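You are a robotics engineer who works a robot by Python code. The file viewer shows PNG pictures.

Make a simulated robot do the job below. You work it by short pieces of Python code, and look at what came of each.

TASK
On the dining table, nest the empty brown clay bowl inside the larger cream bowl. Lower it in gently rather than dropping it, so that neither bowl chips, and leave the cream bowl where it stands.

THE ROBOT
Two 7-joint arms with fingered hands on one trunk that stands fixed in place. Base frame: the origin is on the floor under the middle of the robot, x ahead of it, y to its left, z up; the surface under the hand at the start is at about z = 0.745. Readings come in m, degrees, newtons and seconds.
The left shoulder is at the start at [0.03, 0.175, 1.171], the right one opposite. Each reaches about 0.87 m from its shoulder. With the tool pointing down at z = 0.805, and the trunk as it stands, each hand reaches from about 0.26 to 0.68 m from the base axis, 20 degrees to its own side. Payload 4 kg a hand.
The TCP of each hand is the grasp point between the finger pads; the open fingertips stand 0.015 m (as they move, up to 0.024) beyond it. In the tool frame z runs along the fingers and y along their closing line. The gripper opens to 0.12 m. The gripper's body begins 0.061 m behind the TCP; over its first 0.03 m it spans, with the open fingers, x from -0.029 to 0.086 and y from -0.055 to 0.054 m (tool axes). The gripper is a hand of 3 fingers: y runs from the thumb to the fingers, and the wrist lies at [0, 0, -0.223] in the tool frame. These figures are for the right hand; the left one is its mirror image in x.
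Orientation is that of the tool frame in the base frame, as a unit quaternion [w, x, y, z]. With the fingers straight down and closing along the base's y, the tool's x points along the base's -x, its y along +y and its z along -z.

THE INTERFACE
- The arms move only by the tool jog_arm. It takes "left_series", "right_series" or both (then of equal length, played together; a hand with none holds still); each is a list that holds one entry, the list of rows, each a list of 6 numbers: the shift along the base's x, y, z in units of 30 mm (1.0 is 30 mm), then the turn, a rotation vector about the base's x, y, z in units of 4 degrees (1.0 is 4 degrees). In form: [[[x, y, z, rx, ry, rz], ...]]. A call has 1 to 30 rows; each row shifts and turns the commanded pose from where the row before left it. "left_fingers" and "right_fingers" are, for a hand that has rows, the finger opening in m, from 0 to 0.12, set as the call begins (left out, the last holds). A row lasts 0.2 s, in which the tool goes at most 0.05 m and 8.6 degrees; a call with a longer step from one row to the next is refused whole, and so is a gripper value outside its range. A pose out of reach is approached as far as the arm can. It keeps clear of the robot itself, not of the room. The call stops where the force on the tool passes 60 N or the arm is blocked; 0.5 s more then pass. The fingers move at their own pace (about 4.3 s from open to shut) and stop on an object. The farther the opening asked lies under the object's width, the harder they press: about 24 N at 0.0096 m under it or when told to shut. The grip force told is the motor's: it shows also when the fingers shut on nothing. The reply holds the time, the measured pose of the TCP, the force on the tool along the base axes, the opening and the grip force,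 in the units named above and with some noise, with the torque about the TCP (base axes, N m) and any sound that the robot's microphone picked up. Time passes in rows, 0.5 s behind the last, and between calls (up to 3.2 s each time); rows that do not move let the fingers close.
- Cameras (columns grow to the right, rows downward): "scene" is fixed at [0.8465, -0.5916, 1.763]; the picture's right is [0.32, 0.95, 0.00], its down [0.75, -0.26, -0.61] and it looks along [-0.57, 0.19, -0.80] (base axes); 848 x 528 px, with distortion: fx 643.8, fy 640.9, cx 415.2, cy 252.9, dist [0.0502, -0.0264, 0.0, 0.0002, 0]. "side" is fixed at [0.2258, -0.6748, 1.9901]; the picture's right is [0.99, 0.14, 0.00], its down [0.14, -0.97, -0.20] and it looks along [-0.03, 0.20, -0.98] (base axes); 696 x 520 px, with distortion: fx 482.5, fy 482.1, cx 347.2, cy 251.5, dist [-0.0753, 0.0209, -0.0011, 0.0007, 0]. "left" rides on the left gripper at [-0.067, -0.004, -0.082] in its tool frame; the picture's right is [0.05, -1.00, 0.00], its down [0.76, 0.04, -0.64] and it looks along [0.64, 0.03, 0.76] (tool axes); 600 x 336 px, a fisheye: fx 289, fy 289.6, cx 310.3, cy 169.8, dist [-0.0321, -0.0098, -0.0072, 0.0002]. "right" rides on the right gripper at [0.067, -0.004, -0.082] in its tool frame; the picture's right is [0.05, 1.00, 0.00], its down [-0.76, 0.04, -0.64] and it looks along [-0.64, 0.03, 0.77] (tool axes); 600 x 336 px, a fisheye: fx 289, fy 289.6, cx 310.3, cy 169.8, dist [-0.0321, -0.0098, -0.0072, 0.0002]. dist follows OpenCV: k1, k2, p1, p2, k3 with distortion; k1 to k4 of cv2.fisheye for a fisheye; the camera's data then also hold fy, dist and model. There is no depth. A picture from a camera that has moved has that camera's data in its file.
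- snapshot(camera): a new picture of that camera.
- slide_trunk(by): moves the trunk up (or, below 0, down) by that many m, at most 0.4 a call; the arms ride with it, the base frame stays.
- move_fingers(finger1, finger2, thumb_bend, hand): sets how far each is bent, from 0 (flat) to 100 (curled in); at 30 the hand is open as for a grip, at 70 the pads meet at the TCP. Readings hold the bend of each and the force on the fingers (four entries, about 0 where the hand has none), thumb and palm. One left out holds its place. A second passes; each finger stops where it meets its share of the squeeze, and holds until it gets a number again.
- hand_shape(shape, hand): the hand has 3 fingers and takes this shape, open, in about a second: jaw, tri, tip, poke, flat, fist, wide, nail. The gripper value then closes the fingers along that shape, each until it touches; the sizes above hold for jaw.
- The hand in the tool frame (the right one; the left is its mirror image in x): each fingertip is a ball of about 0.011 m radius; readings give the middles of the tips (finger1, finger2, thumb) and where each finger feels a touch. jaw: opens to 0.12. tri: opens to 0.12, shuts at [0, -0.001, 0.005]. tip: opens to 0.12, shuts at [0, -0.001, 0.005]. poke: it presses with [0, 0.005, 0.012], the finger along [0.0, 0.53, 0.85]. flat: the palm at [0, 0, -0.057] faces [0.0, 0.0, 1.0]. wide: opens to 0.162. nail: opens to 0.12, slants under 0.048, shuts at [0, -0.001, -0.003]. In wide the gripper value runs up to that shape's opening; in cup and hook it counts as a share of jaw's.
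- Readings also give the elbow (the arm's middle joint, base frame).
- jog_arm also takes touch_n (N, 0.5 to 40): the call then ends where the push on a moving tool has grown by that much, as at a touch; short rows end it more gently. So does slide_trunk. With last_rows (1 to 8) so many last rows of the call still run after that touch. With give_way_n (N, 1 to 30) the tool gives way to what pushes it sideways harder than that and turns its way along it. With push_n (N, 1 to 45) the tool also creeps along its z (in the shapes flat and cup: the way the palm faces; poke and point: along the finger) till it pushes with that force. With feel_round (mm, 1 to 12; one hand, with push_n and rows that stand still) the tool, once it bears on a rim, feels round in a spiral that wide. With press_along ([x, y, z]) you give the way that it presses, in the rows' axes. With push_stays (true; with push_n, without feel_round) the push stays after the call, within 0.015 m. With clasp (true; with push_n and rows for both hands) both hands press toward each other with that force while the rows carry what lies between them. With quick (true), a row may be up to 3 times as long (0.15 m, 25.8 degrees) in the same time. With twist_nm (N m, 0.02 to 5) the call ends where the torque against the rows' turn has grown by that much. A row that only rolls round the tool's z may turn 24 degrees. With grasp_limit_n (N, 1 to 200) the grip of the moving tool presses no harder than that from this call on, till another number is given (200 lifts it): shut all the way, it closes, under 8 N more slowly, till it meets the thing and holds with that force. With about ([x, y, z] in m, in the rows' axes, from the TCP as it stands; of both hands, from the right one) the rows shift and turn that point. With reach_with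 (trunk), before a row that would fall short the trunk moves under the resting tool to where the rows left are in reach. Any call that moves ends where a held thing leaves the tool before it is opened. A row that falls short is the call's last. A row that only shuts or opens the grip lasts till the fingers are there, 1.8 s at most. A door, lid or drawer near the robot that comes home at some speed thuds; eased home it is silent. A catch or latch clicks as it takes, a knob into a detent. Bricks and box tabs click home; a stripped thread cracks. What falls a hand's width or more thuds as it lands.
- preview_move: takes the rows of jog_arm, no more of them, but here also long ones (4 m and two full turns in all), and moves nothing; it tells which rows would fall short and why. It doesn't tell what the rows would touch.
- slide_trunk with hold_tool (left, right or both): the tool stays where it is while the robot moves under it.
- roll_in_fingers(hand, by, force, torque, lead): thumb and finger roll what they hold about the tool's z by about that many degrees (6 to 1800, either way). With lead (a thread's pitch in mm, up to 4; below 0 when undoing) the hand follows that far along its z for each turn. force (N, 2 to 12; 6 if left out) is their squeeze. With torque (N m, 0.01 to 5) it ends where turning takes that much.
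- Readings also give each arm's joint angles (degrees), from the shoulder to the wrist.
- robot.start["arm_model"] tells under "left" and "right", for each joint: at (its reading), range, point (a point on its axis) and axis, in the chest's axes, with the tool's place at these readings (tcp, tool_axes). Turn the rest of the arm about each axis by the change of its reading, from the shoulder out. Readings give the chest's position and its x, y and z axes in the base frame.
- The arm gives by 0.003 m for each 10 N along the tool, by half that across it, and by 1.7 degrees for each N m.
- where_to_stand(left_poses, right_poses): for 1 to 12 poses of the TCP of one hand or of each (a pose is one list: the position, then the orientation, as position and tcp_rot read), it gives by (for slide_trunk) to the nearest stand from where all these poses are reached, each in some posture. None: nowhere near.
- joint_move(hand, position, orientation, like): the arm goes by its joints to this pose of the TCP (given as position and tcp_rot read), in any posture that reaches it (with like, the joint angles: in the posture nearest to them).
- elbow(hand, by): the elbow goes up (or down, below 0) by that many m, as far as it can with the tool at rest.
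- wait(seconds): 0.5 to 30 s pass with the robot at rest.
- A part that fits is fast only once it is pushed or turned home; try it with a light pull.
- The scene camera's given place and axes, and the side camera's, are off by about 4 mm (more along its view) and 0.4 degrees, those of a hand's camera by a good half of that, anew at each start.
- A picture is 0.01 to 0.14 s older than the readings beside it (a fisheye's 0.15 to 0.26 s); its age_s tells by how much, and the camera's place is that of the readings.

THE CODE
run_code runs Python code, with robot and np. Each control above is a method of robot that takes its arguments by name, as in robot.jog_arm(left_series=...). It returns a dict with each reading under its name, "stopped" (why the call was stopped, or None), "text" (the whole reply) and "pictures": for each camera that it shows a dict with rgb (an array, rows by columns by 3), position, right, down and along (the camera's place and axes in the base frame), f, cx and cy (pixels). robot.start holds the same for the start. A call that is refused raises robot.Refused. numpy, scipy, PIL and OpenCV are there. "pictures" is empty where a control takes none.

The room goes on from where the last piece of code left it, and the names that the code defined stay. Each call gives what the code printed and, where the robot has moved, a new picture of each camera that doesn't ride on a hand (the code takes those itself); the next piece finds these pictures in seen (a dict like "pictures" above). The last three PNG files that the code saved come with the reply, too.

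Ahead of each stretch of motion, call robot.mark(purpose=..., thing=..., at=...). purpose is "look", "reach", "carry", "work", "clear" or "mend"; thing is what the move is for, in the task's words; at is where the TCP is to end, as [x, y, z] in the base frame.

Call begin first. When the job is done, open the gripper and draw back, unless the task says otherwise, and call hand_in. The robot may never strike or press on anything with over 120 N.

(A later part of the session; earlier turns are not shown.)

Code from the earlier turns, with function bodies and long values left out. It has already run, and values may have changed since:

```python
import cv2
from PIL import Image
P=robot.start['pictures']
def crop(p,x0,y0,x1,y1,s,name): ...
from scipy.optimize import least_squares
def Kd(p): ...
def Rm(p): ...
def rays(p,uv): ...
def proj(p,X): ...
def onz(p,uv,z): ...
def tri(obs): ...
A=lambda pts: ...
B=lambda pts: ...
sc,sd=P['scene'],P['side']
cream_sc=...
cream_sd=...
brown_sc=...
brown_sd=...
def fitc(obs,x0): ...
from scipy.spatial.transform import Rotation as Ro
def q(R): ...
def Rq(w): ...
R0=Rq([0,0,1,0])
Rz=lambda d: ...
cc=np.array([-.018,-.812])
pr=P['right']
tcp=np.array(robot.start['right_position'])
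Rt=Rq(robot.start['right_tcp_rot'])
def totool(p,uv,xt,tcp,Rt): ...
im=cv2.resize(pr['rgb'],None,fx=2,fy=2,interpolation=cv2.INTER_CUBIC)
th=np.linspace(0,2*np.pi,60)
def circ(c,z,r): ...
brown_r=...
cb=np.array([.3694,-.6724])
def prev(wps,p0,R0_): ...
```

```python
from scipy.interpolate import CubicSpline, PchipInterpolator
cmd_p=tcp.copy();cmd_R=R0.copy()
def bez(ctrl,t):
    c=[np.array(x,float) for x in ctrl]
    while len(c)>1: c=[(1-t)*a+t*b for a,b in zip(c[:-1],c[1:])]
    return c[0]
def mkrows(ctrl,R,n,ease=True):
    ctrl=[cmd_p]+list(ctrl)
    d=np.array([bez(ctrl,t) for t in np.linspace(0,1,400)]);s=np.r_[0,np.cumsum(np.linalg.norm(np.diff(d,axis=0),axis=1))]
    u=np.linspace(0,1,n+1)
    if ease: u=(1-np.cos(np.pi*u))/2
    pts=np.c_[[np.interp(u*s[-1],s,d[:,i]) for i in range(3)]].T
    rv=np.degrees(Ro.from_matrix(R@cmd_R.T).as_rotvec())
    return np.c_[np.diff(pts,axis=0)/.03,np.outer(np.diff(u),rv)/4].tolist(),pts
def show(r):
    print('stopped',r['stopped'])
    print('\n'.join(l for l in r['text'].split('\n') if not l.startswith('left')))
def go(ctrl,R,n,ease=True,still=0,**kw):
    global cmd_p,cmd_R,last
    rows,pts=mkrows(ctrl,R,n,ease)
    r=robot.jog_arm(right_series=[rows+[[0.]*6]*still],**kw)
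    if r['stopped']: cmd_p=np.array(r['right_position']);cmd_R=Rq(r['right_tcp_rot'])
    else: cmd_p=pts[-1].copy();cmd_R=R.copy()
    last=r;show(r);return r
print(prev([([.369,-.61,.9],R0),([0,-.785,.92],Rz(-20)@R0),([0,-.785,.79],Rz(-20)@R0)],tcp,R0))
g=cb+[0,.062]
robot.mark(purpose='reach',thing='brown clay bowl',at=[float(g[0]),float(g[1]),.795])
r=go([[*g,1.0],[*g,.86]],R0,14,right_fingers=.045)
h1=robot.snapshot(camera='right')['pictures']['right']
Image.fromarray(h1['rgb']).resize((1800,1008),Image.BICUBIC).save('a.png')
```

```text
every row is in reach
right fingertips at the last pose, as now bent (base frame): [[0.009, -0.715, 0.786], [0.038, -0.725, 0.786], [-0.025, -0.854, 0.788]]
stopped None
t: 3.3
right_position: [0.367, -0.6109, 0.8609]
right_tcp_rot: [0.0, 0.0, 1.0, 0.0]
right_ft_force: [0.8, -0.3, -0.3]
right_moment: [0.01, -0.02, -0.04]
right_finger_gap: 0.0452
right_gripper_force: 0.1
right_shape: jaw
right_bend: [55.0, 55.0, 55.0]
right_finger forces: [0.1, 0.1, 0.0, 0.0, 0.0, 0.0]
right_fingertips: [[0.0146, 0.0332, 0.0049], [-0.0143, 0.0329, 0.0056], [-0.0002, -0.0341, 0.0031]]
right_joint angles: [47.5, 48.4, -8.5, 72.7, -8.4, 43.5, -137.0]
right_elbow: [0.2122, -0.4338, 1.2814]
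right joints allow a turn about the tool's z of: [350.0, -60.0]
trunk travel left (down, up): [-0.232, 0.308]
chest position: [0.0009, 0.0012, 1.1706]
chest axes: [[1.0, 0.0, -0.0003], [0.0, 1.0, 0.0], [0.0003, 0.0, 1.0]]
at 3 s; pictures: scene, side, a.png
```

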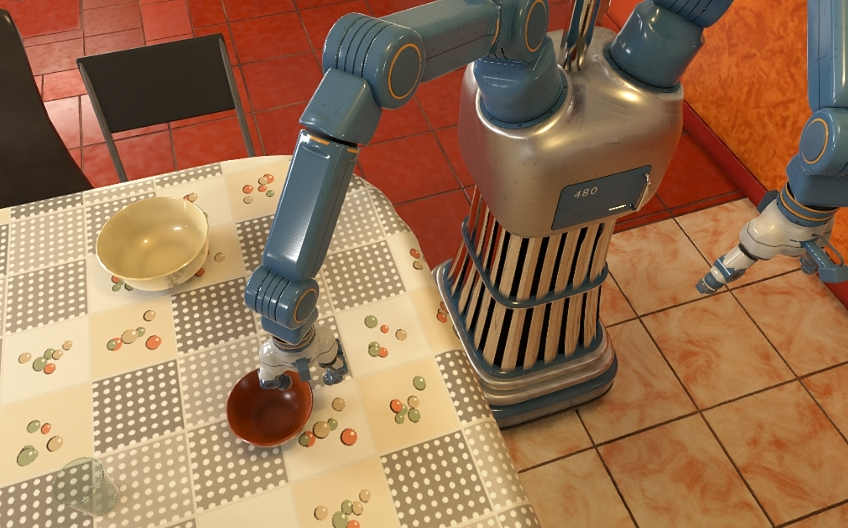

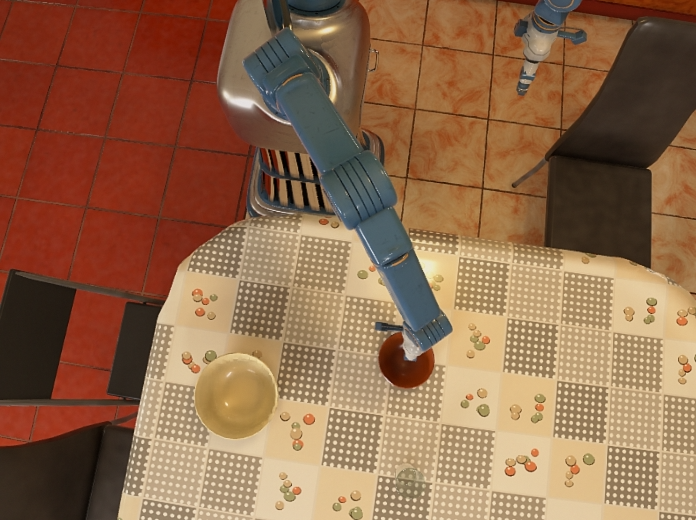

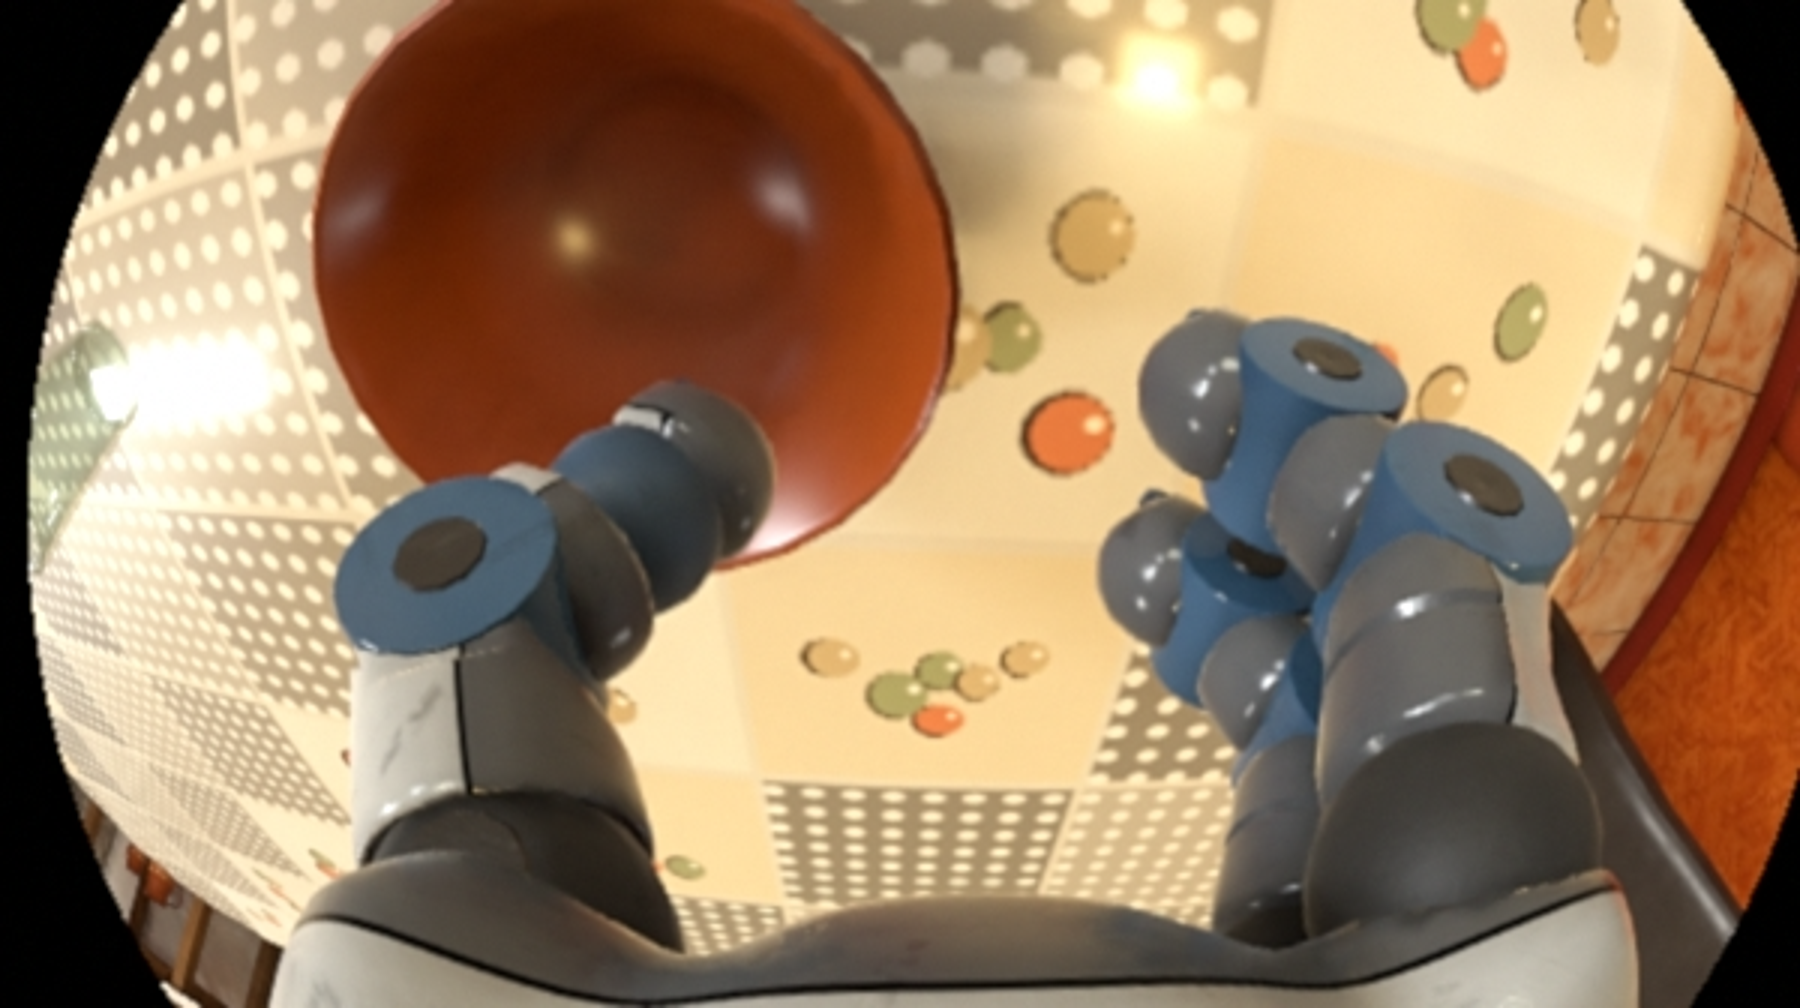

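```python
C3=lambda pts:(np.array(pts,float)+.5)/3-.5
b1=C3([(440,3),(350,98),(320,180),(313,250),(328,345),(375,430),(420,480),(740,568),(840,525),(900,465),(945,385),(960,300),(950,210),(915,125),(860,55),(803,3)])
print(fitc([(h1,b1)],[.37,-.67,.81,.067]))
print(fitc([(h1,b1),(pr,brown_r)],[.37,-.67,.81,.067]))
print(fitc([(h1,b1),(pr,brown_r),(sc,brown_sc),(sd,brown_sd)],[.37,-.67,.81,.067]))
t1=np.array(last['right_position']);Rt1=Rq(last['right_tcp_rot'])
print('thumb IP',totool(h1,C3([(441,553)]),0.013,t1,Rt1))
print('PIP',totool(h1,C3([(1484,484),(1572,540)]),0.027,t1,Rt1))
print('DIP',totool(h1,C3([(1328,357),(1407,395)]),0.027,t1,Rt1))
print('table',tri([(h1,C3((1069,432))),(pr,(np.array((429,164))+.5)/2-.5),(sd,B((1018,45))),(sc,(348.7,436.6))]))
print('inner floor', [onz(h1,C3([(690,205)]),z) for z in (.75,.755,.76)])
# silhouette of brown in left cam: max radius at each height
pl=P['left']
L=lambda pts:(np.array(pts,float)+.5)/7-.5+[520,90]
sil=L([(520,103),(480,112),(440,150),(410,200),(397,260),(398,330),(415,380),(440,435),(470,457)])
silc=L([(455,905),(420,860),(380,823),(345,820),(290,840),(240,875),(200,925),(172,980),(161,1030),(166,1090),(180,1155)])
def dens(s): 
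    t=np.linspace(0,len(s)-1,200);return CubicSpline(np.arange(len(s)),s)(t)
for z in np.arange(.745,.835,.01):
    print(round(z,3),np.linalg.norm(onz(pl,dens(sil),z)[:,:2]-cb,axis=1).min().round(4),[np.linalg.norm(onz(pl,dens(s),z)[:,:2]-cc,axis=1).min().round(4) for s in (silc[:6],silc[5:])], np.linalg.norm(onz(sc,dens(A([(165,400),(215,432),(290,443),(360,431),(420,405),(470,360),(505,305),(516,250)])),z)[:,:2]-cc,axis=1).min().round(4))
```

```text
(array([ 3.01500103e-01, -6.14700086e-01,  9.45099800e-01,  9.80944892e-08]), np.float64(5.216368596037337e-10))
(array([ 0.37148283, -0.67333518,  0.80820263,  0.06736339]), np.float64(0.00043719967296889896))
(array([ 0.36968808, -0.67250303,  0.81030059,  0.0668817 ]), np.float64(0.001385341464916574))
thumb IP [[ 0.013      -0.04817732 -0.03094458]]
PIP [[ 0.027       0.04915134 -0.03105567]
 [ 0.027       0.05658326 -0.03852288]]
DIP [[ 0.027       0.03985465 -0.01044277]
 [ 0.027       0.04715462 -0.01653289]]
table (array([ 0.43618658, -0.56828175,  0.74767952]), [np.float64(0.00086112993314041), np.float64(0.0006430003308385601), np.float64(0.0013244368864103794), np.float64(0.001907764968287439)])
inner floor [array([[ 0.37234342, -0.66938026,  0.75      ]]), array([[ 0.37052785, -0.66797892,  0.755     ]]), array([[ 0.36871229, -0.66657758,  0.76      ]])]
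0.745 0.0202 [np.float64(0.0423), np.float64(0.0396)] 0.059
0.755 0.0358 [np.float64(0.0635), np.float64(0.0566)] 0.067
0.765 0.0467 [np.float64(0.079), np.float64(0.069)] 0.075
0.775 0.0539 [np.float64(0.0874), np.float64(0.0761)] 0.0824
0.785 0.0571 [np.float64(0.0904), np.float64(0.0805)] 0.0847
0.795 0.0602 [np.float64(0.0928), np.float64(0.0839)] 0.087
0.805 0.0626 [np.float64(0.0948), np.float64(0.0867)] 0.0902
0.815 0.0591 [np.float64(0.0964), np.float64(0.089)] 0.094
0.825 0.0595 [np.float64(0.0979), np.float64(0.091)] 0.0986
at 3 s; pictures: none, as the robot has not moved
```

```python
cb=np.array([.3712,-.6732])
G=np.array([.3718,-.6122,.7925])
robot.mark(purpose='reach',thing='brown clay bowl',at=G.tolist())
r=go([G],R0,6)
if not r['stopped']:
    r=robot.jog_arm(right_series=[[[0.]*6]*2],right_fingers=0.0);last=r;show(r)
h2=robot.snapshot(camera='right')['pictures']['right']
Image.fromarray(h2['rgb']).resize((1800,1008),Image.BICUBIC).save('a.png')
```

```text
stopped None
t: 4.9
right_position: [0.3728, -0.6135, 0.7925]
right_tcp_rot: [0.0, 0.0, 1.0, 0.0]
right_ft_force: [-0.1, -0.4, 0.1]
right_moment: [-0.05, -0.03, 0.0]
right_finger_gap: 0.0452
right_gripper_force: 0.1
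right_shape: jaw
right_bend: [55.0, 55.0, 55.0]
right_finger forces: [0.0, 0.0, 0.0, 0.0, 0.0, 0.0]
right_fingertips: [[0.0146, 0.0332, 0.0049], [-0.0143, 0.0329, 0.0056], [-0.0002, -0.0341, 0.0031]]
right_joint angles: [49.7, 58.3, -7.6, 65.7, -8.5, 40.5, -137.1]
right_elbow: [0.221, -0.444, 1.2233]
right joints allow a turn about the tool's z of: [350.0, -60.0]
trunk travel left (down, up): [-0.232, 0.308]
chest position: [0.001, 0.001, 1.1705]
chest axes: [[1.0, 0.0, -0.0004], [0.0, 1.0, 0.0001], [0.0004, -0.0001, 1.0]]
stopped None
t: 8.5
right_position: [0.3729, -0.6128, 0.7935]
right_tcp_rot: [0.0, 0.0, 1.0, 0.0]
right_ft_force: [0.4, 0.5, 0.2]
right_mean force: [0.01, -0.12, -0.07]
right_moment: [0.02, 0.02, 0.03]
right_finger_gap: 0.0054
right_gripper_force: 23.9
right_shape: jaw
right_bend: [74.0, 75.0, 68.0]
right_finger forces: [7.9, 6.8, 0.0, 0.0, 15.0, 0.1]
right_fingertips: [[0.0154, 0.0058, 0.005], [-0.0159, 0.0061, 0.005], [-0.0001, -0.0111, -0.0003]]
right_touch: [[0.0136, -0.001, 0.0031], [-0.0122, -0.0009, 0.0028], [0.0026, -0.0033, 0.0016]]
right_joint angles: [49.7, 58.2, -7.6, 65.7, -8.5, 40.5, -137.1]
right_elbow: [0.2214, -0.4433, 1.2281]
right joints allow a turn about the tool's z of: [350.0, -60.0]
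trunk travel left (down, up): [-0.232, 0.308]
chest position: [0.001, 0.001, 1.1705]
chest axes: [[1.0, 0.0, -0.0005], [0.0, 1.0, 0.0002], [0.0005, -0.0002, 1.0]]
at 8 s; pictures: scene, side, a.png
```

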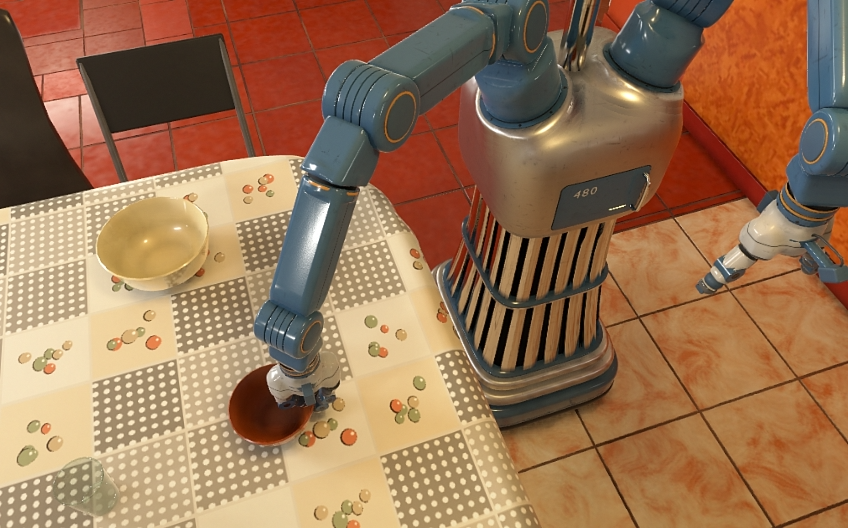

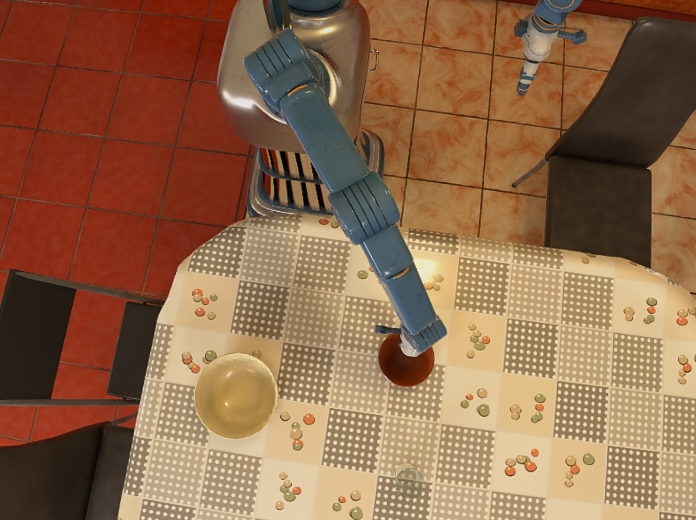

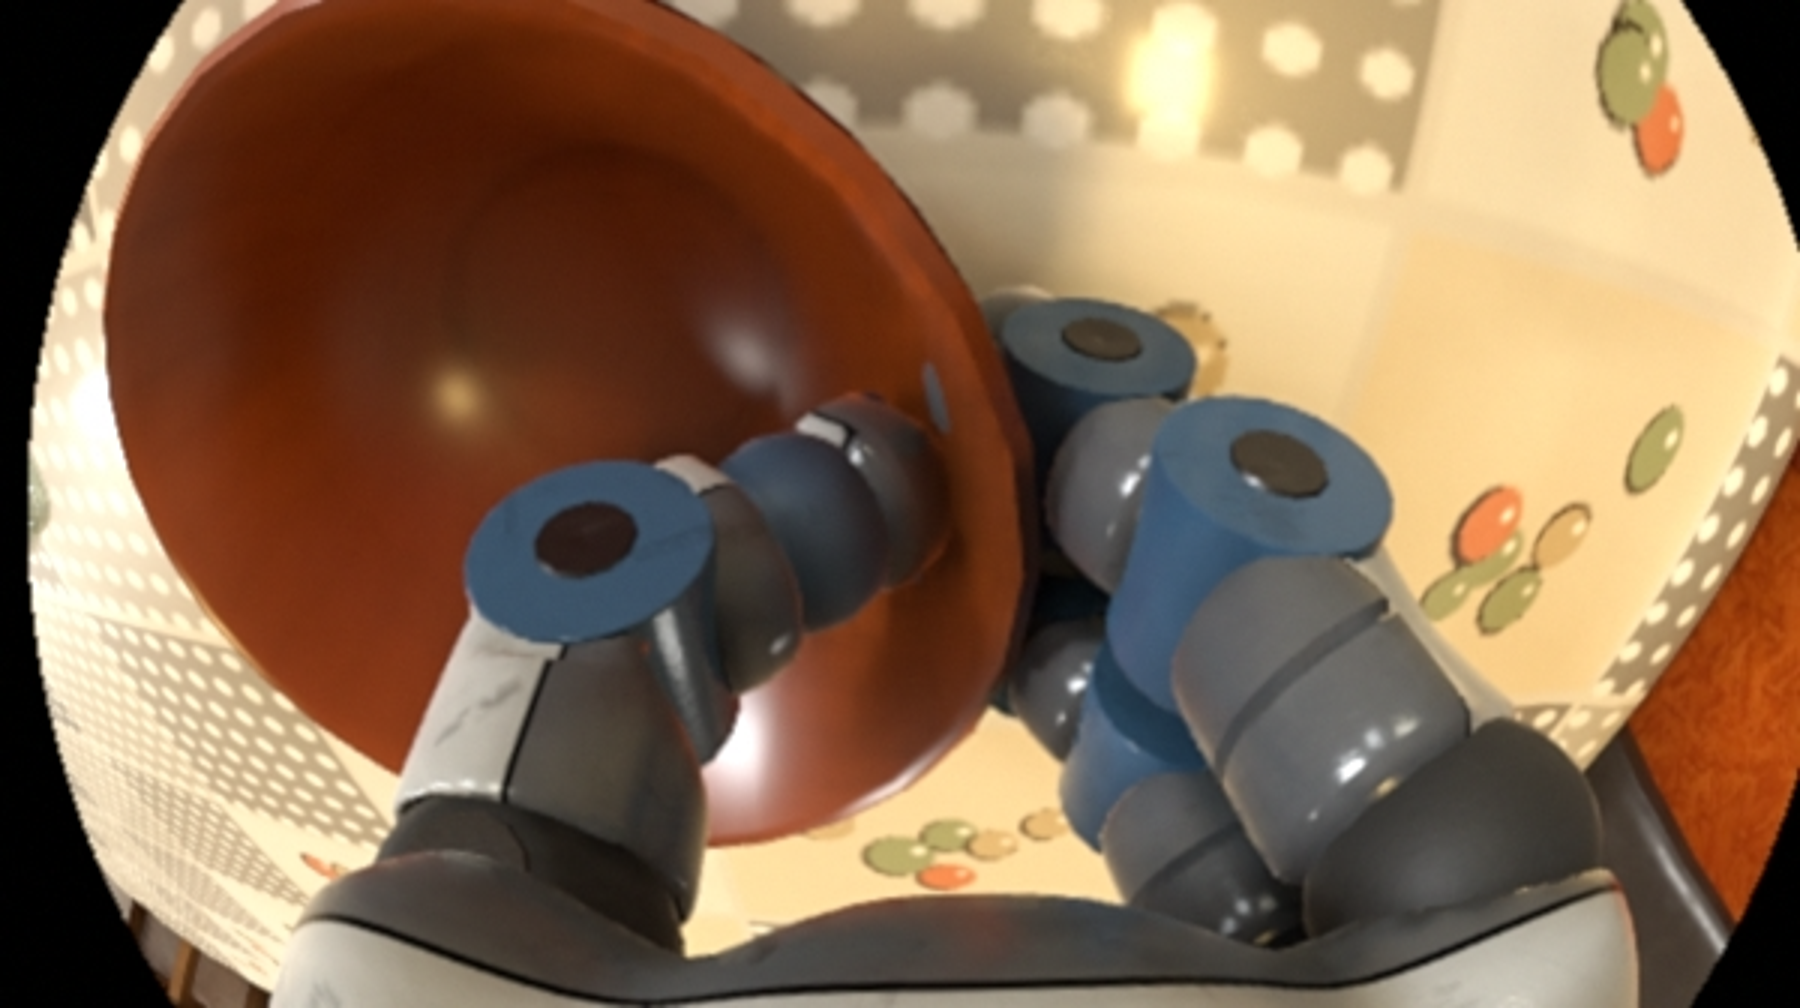

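```python
robot.mark(purpose='carry',thing='brown clay bowl',at=[0.0,-.765,.81])
r=go([[G[0],G[1],.83],[G[0]-.01,G[1]-.004,.85]],R0,7,still=3)
h3=robot.snapshot(camera='right')['pictures']['right']
Image.fromarray(h3['rgb']).resize((1800,1008),Image.BICUBIC).save('a.png')
```

```text
stopped None
t: 10.6
right_position: [0.361, -0.6177, 0.8525]
right_tcp_rot: [0.0, -0.001, 1.0, 0.001]
right_ft_force: [0.2, 0.5, -2.6]
right_mean force: [0.27, -0.04, -2.73]
right_moment: [0.11, 0.02, 0.01]
right_finger_gap: 0.0054
right_gripper_force: 23.7
right_shape: jaw
right_bend: [74.0, 75.0, 68.0]
right_finger forces: [8.9, 8.0, 0.0, 0.1, 17.3, 0.0]
right_fingertips: [[0.0156, 0.0062, 0.0048], [-0.0161, 0.0055, 0.0036], [0.0002, -0.0113, 0.0008]]
right_touch: [[0.0145, -0.0011, 0.005], [-0.0132, -0.0017, 0.0058], [0.0012, -0.0032, 0.0001]]
right_joint angles: [49.5, 49.5, -7.2, 71.8, -9.0, 43.2, -137.7]
right_elbow: [0.205, -0.4417, 1.2784]
right joints allow a turn about the tool's z of: [350.0, -60.0]
trunk travel left (down, up): [-0.232, 0.308]
chest position: [0.0011, 0.0009, 1.1705]
chest axes: [[1.0, 0.0, -0.0005], [0.0, 1.0, 0.0003], [0.0005, -0.0003, 1.0]]
at 11 s; pictures: scene, side, a.png
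```

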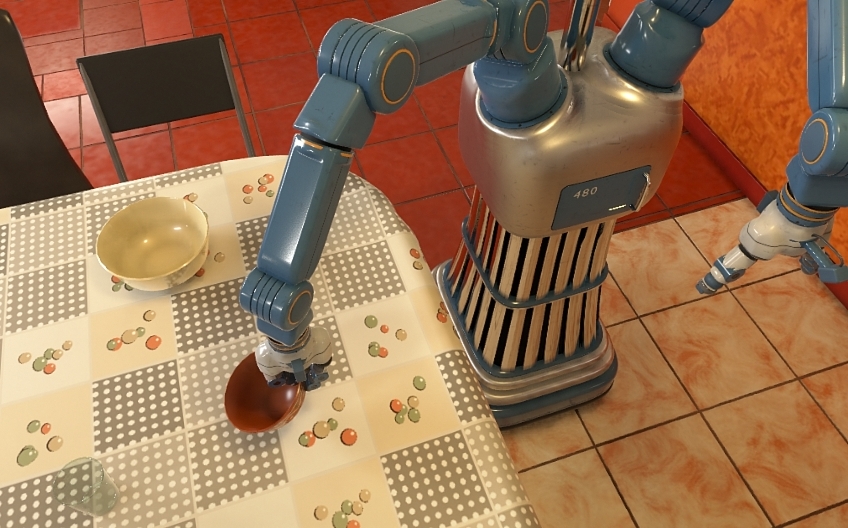

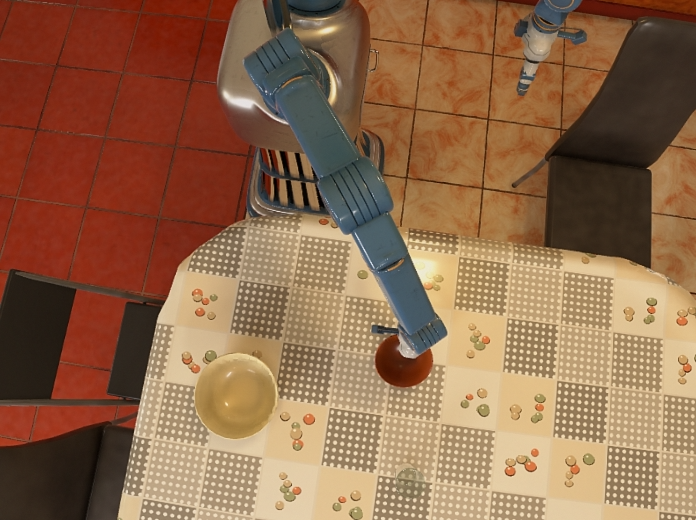

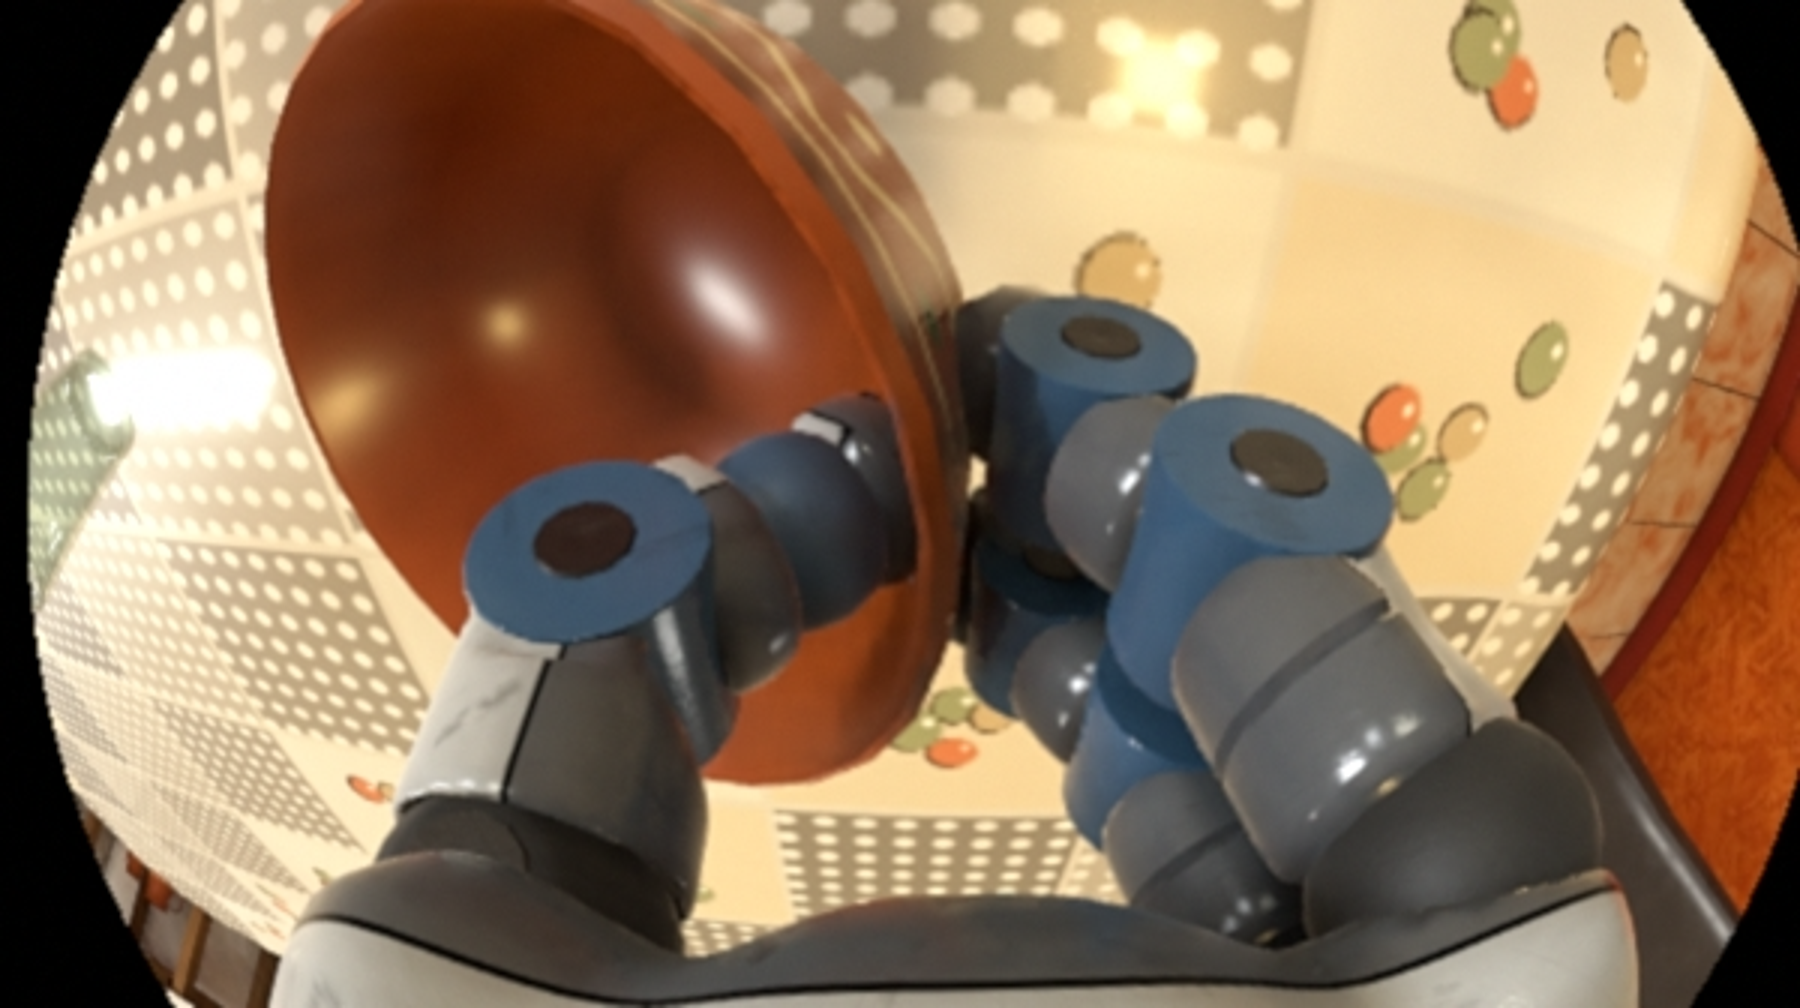

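```python
s=robot.snapshot(camera='right');h4=s['pictures']['right'];print(s['text'][:300])
Image.fromarray(h4['rgb']).resize((1800,1008),Image.BICUBIC).save('a.png')
def fitpose(obs,x0,Rr=.0673):
    def f(x):
        n=Ro.from_rotvec([x[3],x[4],0]).apply([0,0,1]);out=[]
        for p,uv in obs:
            r=rays(p,uv);X=p['position']+r*(((x[:3]-p['position'])@n)/(r@n))[:,None]
            out.append(np.linalg.norm(X-x[:3],axis=1)-Rr)
        return np.concatenate(out)
    s=least_squares(f,x0);return s.x[:3].round(4),np.degrees(s.x[3:]).round(1),np.std(s.fun).round(5)
b3=C3([(350,2),(305,55),(275,130),(265,230),(280,330),(325,450),(390,560),(455,635),(710,780),(780,785),(860,770),(915,720),(945,620),(945,520),(925,410),(885,300),(820,185),(740,88),(650,5)])
b2=C3([(280,5),(195,70),(135,160),(105,290),(112,420),(160,545),(260,670),(390,775),(720,847),(830,822),(930,765),(1000,680),(1038,560),(1030,440),(990,330),(920,210),(830,115),(740,45)])
print('gripped',fitpose([(h2,b2)],[.37,-.67,.81,0,0]))
print('lifted',fitpose([(h3,b3)],[.36,-.68,.84,.4,0]), h3['position'])
t3=h3['position']-R0@np.array([.067,-.004,-.082]);print(t3)
print('PIP',totool(h3,C3([(1279,462),(1393,500)]),0.027,t3,R0))
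print('DIP',totool(h3,C3([(1100,337),(1196,360)]),0.027,t3,R0))
crop(seen['scene'],200,310,360,450,7,'b.png')
```

```text
taken
gripped (array([ 0.3714, -0.6701,  0.8096]), array([ 1.2, -1. ]), np.float64(0.00059))
lifted (array([ 0.3601, -0.6776,  0.8452]), array([22.9, -1.1]), np.float64(0.00045)) [ 0.2941 -0.6213  0.9343]
[ 0.3611 -0.6173  0.8523]
PIP [[ 0.027       0.02812818 -0.02606547]
 [ 0.027       0.03815132 -0.03048919]]
DIP [[ 0.027       0.01528408 -0.00635187]
 [ 0.027       0.0247099  -0.00951256]]
at 11 s; pictures: a.png, b.png
```

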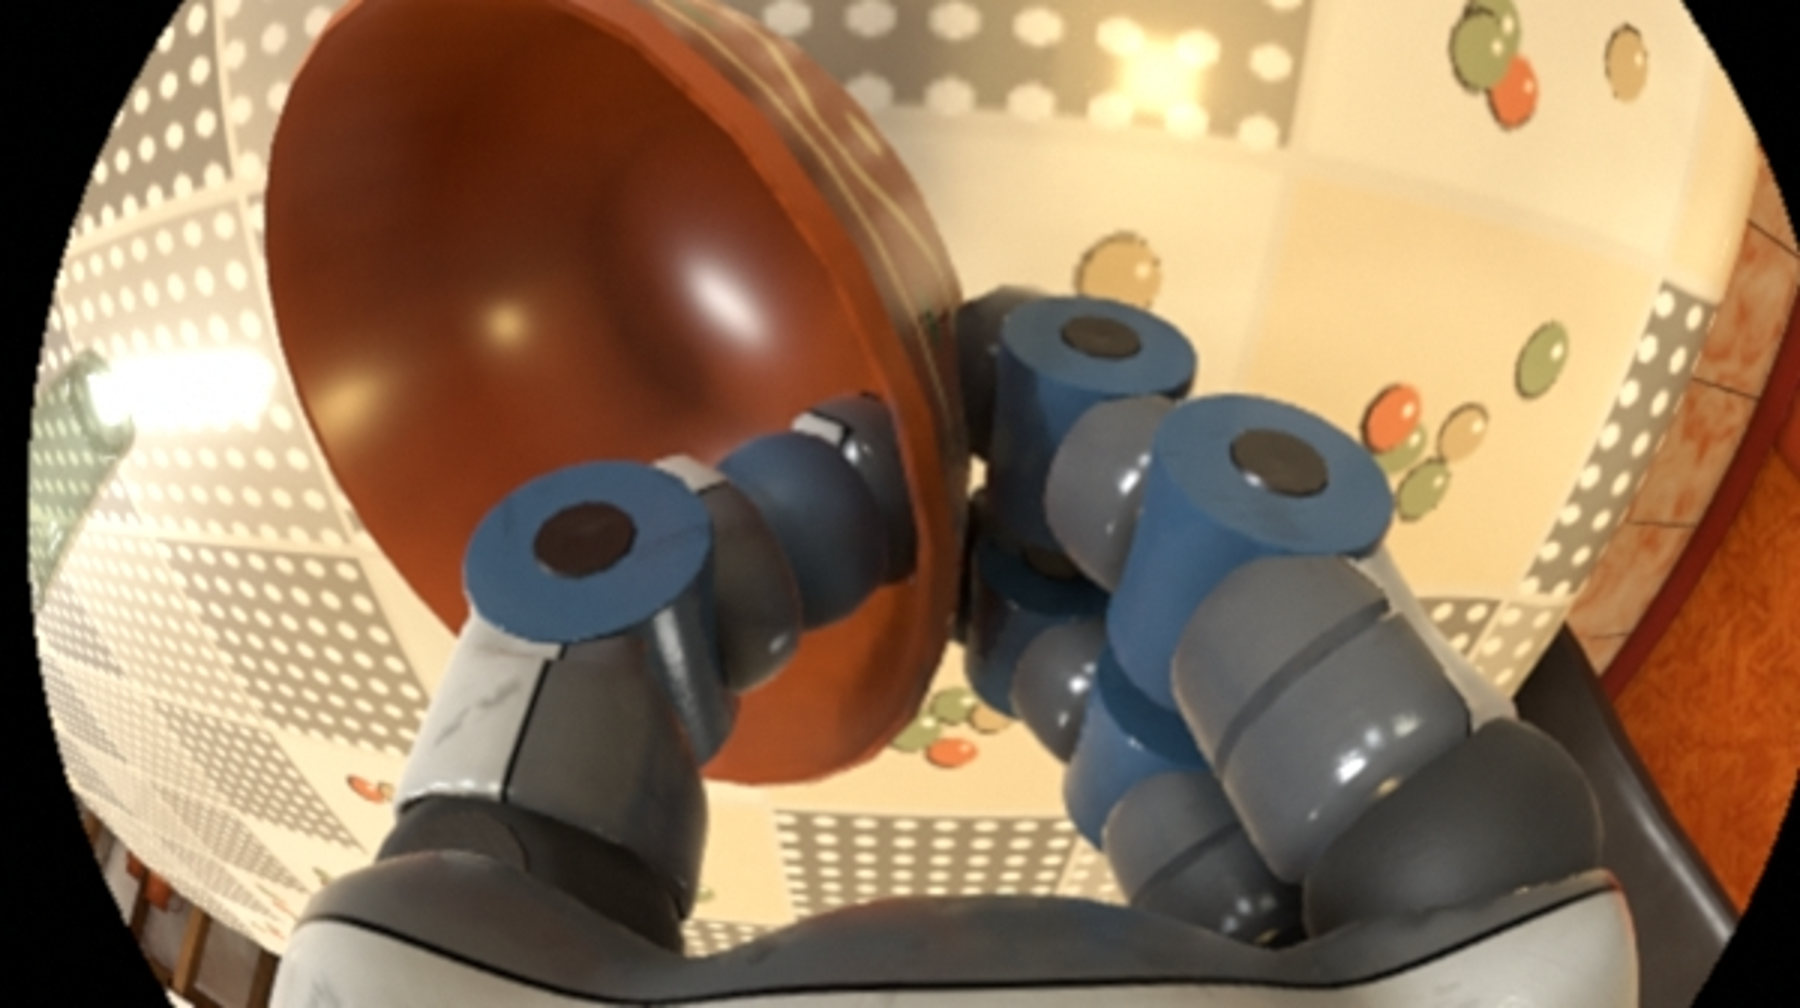

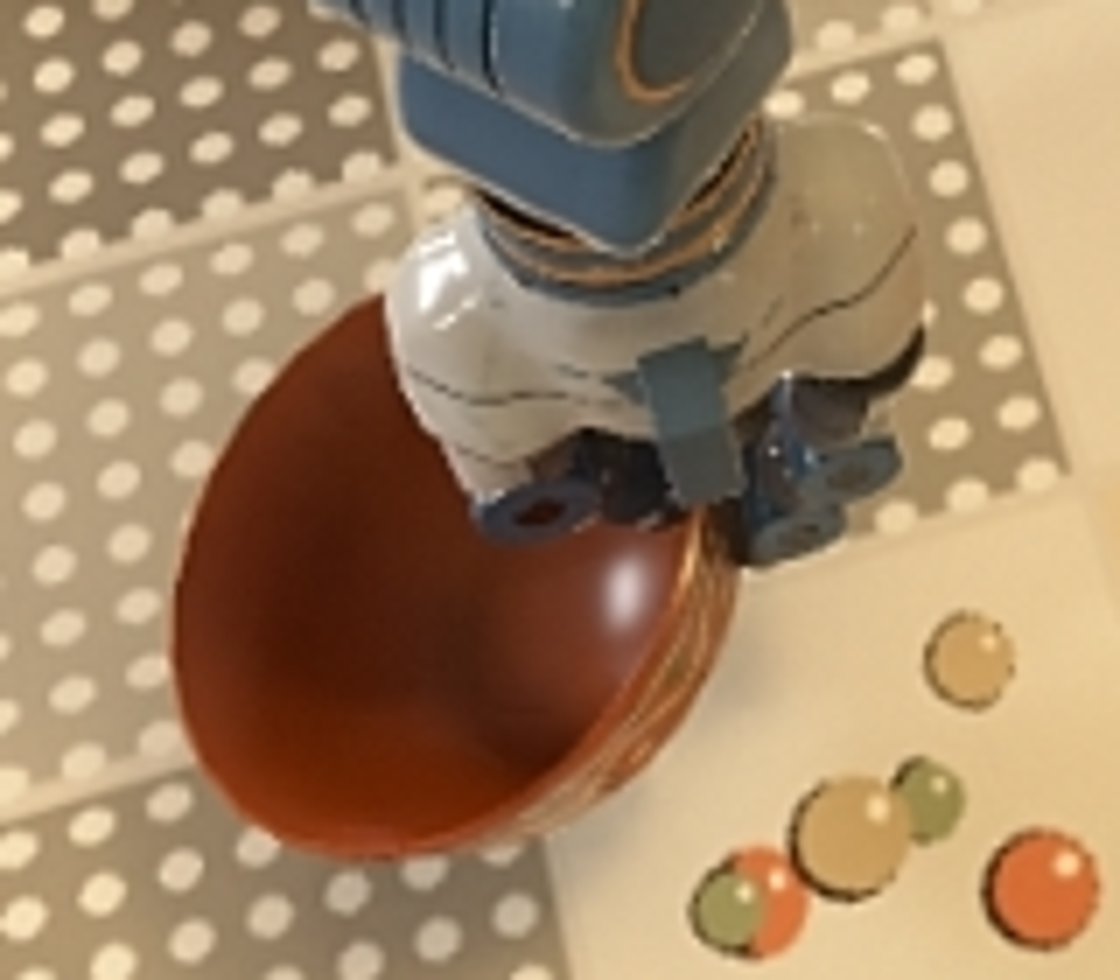

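```python
Rx=lambda d:Ro.from_euler('x',d,degrees=True).as_matrix()
YAW=-20;u=Rz(YAW)[:2,1]
Rh=lambda t:Rz(YAW)@Rx(-t)@R0
H=np.r_[cc+.043*u,.912]
ctrl=[[.33,-.63,.955],[.06,-.755,.975],H]
rows,pts=mkrows(ctrl,Rh(10),20);print(pts.round(3))
pv=robot.preview_move(right_series=[rows])['text'];print(pv)
if 'every row' in pv:
    robot.mark(purpose='carry',thing='brown clay bowl',at=H.tolist())
    r=go(ctrl,Rh(10),20,still=2)
    h5=robot.snapshot(camera='right')['pictures']['right']
    Image.fromarray(h5['rgb']).resize((1800,1008),Image.BICUBIC).save('a.png')
```

```text
[[ 0.362 -0.616  0.85 ]
 [ 0.361 -0.617  0.853]
 [ 0.358 -0.618  0.86 ]
 [ 0.352 -0.621  0.871]
 [ 0.341 -0.626  0.884]
 [ 0.325 -0.633  0.898]
 [ 0.304 -0.642  0.911]
 [ 0.28  -0.653  0.922]
 [ 0.252 -0.666  0.931]
 [ 0.223 -0.679  0.939]
 [ 0.192 -0.693  0.944]
 [ 0.161 -0.706  0.947]
 [ 0.13  -0.719  0.948]
 [ 0.101 -0.732  0.947]
 [ 0.074 -0.743  0.943]
 [ 0.051 -0.752  0.939]
 [ 0.031 -0.76   0.932]
 [ 0.015 -0.766  0.925]
 [ 0.005 -0.769  0.919]
 [-0.001 -0.771  0.914]
 [-0.003 -0.772  0.912]]
every row is in reach
right fingertips at the last pose, as now bent (base frame): [[-0.017, -0.762, 0.907], [0.013, -0.773, 0.908], [-0.008, -0.784, 0.914]]
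stopped None
t: 15.3
right_position: [-0.004, -0.7729, 0.9131]
right_tcp_rot: [-0.018, 0.173, 0.981, -0.086]
right_ft_force: [0.1, 0.2, -2.4]
right_mean force: [0.17, 0.06, -2.45]
right_moment: [0.15, -0.03, -0.02]
right_finger_gap: 0.0051
right_gripper_force: 24.0
right_shape: jaw
right_bend: [75.0, 75.0, 68.0]
right_finger forces: [9.4, 8.6, 0.1, 0.0, 17.3, 0.0]
right_fingertips: [[0.0156, 0.0062, 0.0048], [-0.0143, 0.0055, 0.0049], [0.0002, -0.0113, 0.0008]]
right_touch: [[0.0138, -0.0008, 0.0063], [-0.013, -0.003, 0.0062], [0.0013, -0.0034, -0.0001]]
right_joint angles: [88.0, 39.8, -7.0, 71.2, 3.0, 39.7, -163.3]
right_elbow: [0.0358, -0.482, 1.3033]
right joints allow a turn about the tool's z of: [360.0, -40.0]
trunk travel left (down, up): [-0.232, 0.308]
chest position: [0.0002, 0.001, 1.1696]
chest axes: [[1.0, 0.0, -0.0002], [0.0, 1.0, 0.0004], [0.0002, -0.0004, 1.0]]
at 15 s; pictures: scene, side, a.png
```

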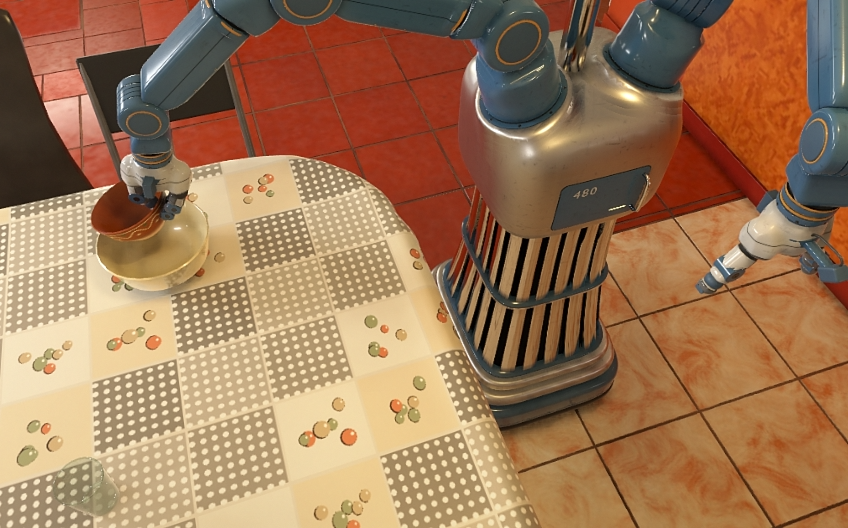

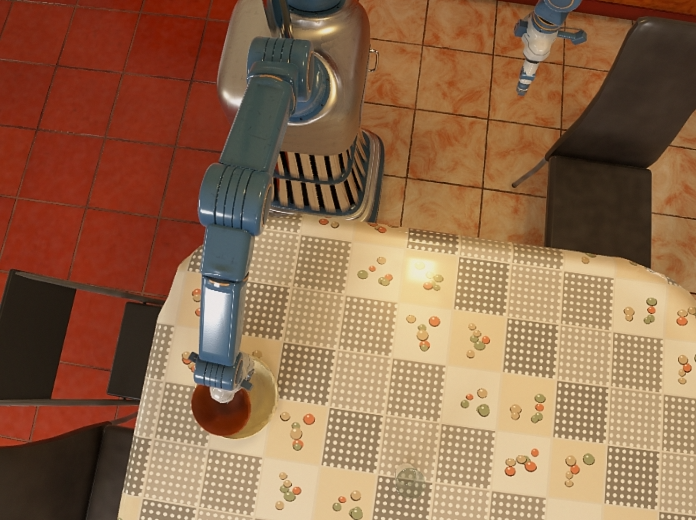

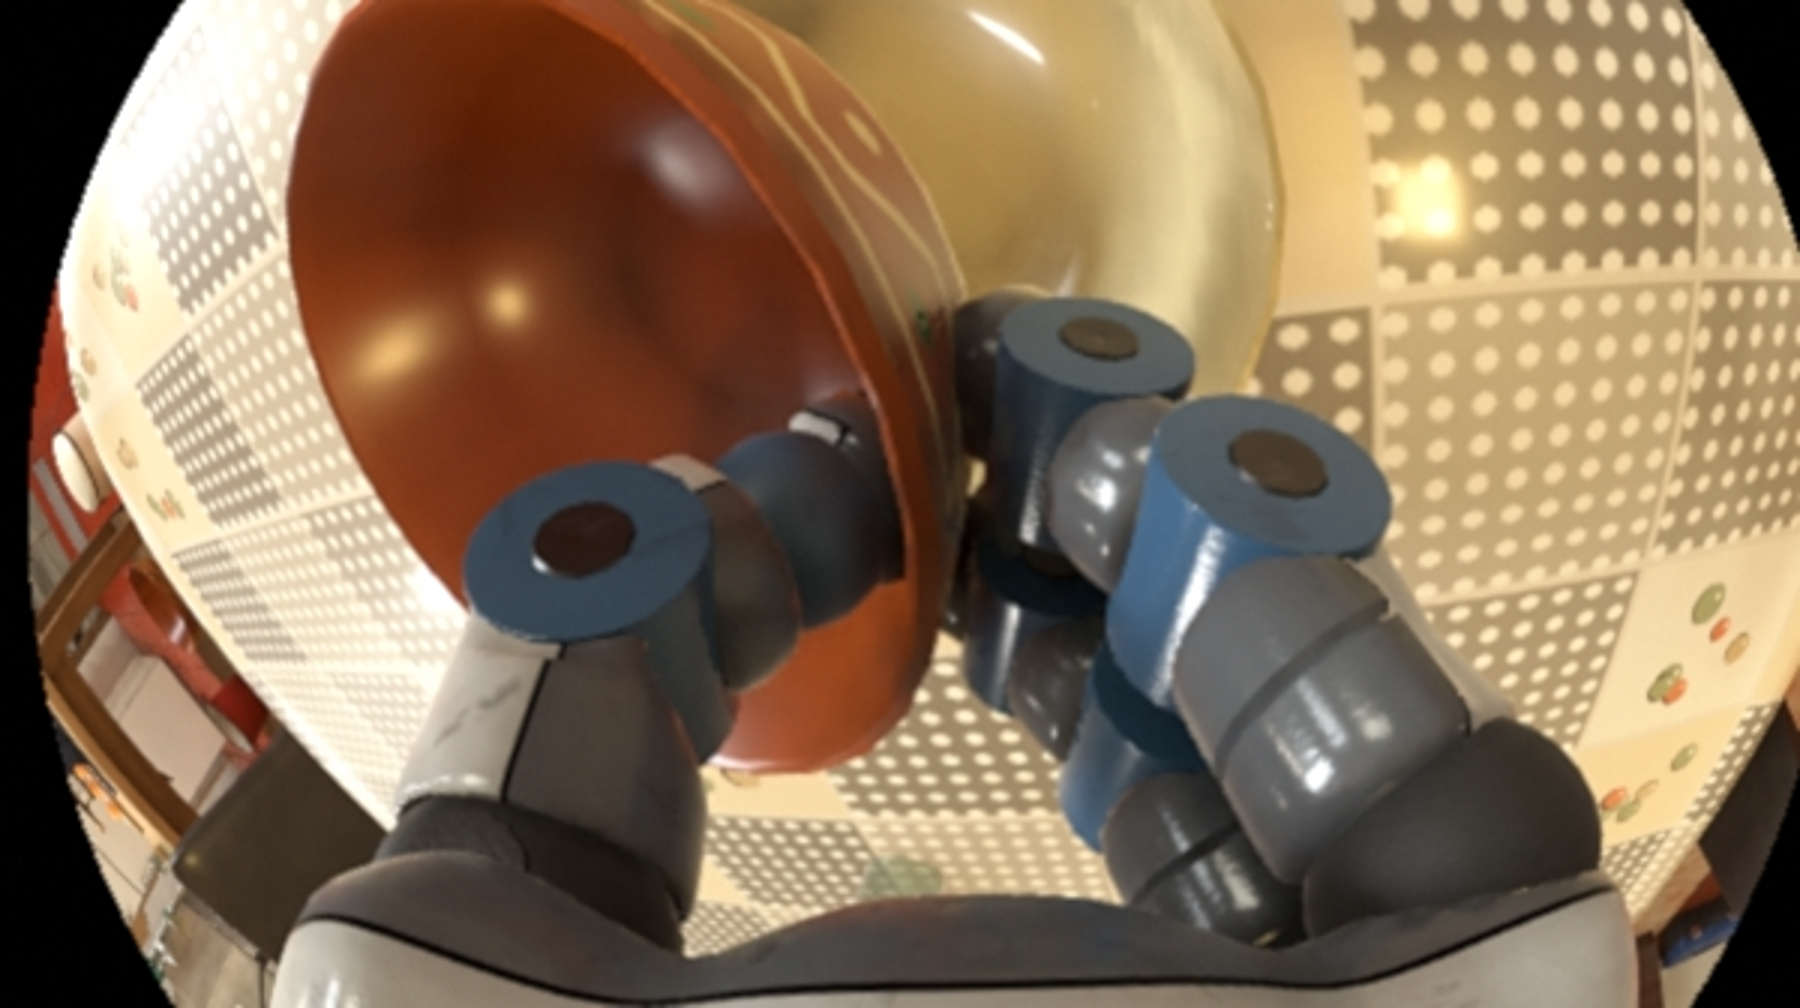

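```python
b5=C3([(360,2),(320,50),(298,120),(286,210),(297,310),(335,435),(395,540),(465,618),(715,768),(780,773),(850,758),(903,712),(935,620),(937,520),(915,410),(875,300),(810,185),(730,85),(645,5)])
print('held',fitpose([(h5,b5)],[-.02,-.83,.91,.2,0]))
c5=C3([(1222,3),(1258,70),(1278,140),(1286,210),(1281,290),(1258,370)])
for z in (.826,.831,.836):
    X=onz(h5,c5,z)[:,:2]-cc;print(z,np.linalg.norm(X,axis=1).round(4),np.degrees(np.arctan2(X[:,1],X[:,0])).round())
print(fitc([(sc,cream_sc),(sd,cream_sd),(h5,c5)],[0,-.8,.82,.1]))
for hp,a,b in [((1376,298),(665,382),(416,127)),((1697,275),(714,619),(628,159))]:
    print(onz(h5,C3([hp]),.746),onz(sc,A([a]),.746),onz(sd,B([b]),.746))
S5=dict(seen)
cen,rv,_=fitpose([(h5,b5)],[-.02,-.83,.91,.2,0])
def ring(cen,rv,r=.0673): return cen+Ro.from_rotvec(np.radians([*rv,0])).apply(circ([0,0],0,r))
def over(p,box,s,rings,name):
    x0,y0,x1,y1=box
    im=cv2.resize(np.ascontiguousarray(p['rgb'][y0:y1,x0:x1]),None,fx=s,fy=s,interpolation=cv2.INTER_CUBIC)
    for X,c in zip(rings,[(0,255,0),(0,0,255),(255,0,255)]):
        for v in (proj(p,X)-[x0,y0]+.5)*s-.5: cv2.circle(im,(int(v[0]),int(v[1])),2,c,-1)
    Image.fromarray(im).save(name)
over(seen['scene'],(75,160,235,305),7,[ring(cen,rv),circ(cc,.8316,.0985)],'a.png')
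over(seen['side'],(175,335,295,455),8,[ring(cen,rv),circ(cc,.8316,.0985)],'b.png')
```

```text
held (array([-0.0239, -0.8306,  0.9137]), array([13. , -5.7]), np.float64(0.0007))
0.826 [0.0966 0.098  0.0989 0.1001 0.1019 0.1038] [106.  97.  88.  79.  69.  58.]
0.831 [0.0962 0.0974 0.0981 0.099  0.1004 0.1019] [106.  97.  89.  80.  70.  59.]
0.836 [0.0957 0.0968 0.0973 0.0979 0.099  0.1001] [106.  98.  90.  81.  71.  60.]
(array([-0.01674952, -0.8119447 ,  0.83271864,  0.09841152]), np.float64(0.0020209218812082194))
[[ 0.06268096 -0.67414458  0.746     ]] [[ 0.05952516 -0.66987023  0.746     ]] [[ 0.06235581 -0.67540972  0.746     ]]
[[ 0.06292995 -0.53418056  0.746     ]] [[ 0.19791151 -0.67126022  0.746     ]] [[ 0.19886411 -0.67578602  0.746     ]]
at 15 s; pictures: a.png, b.png
```

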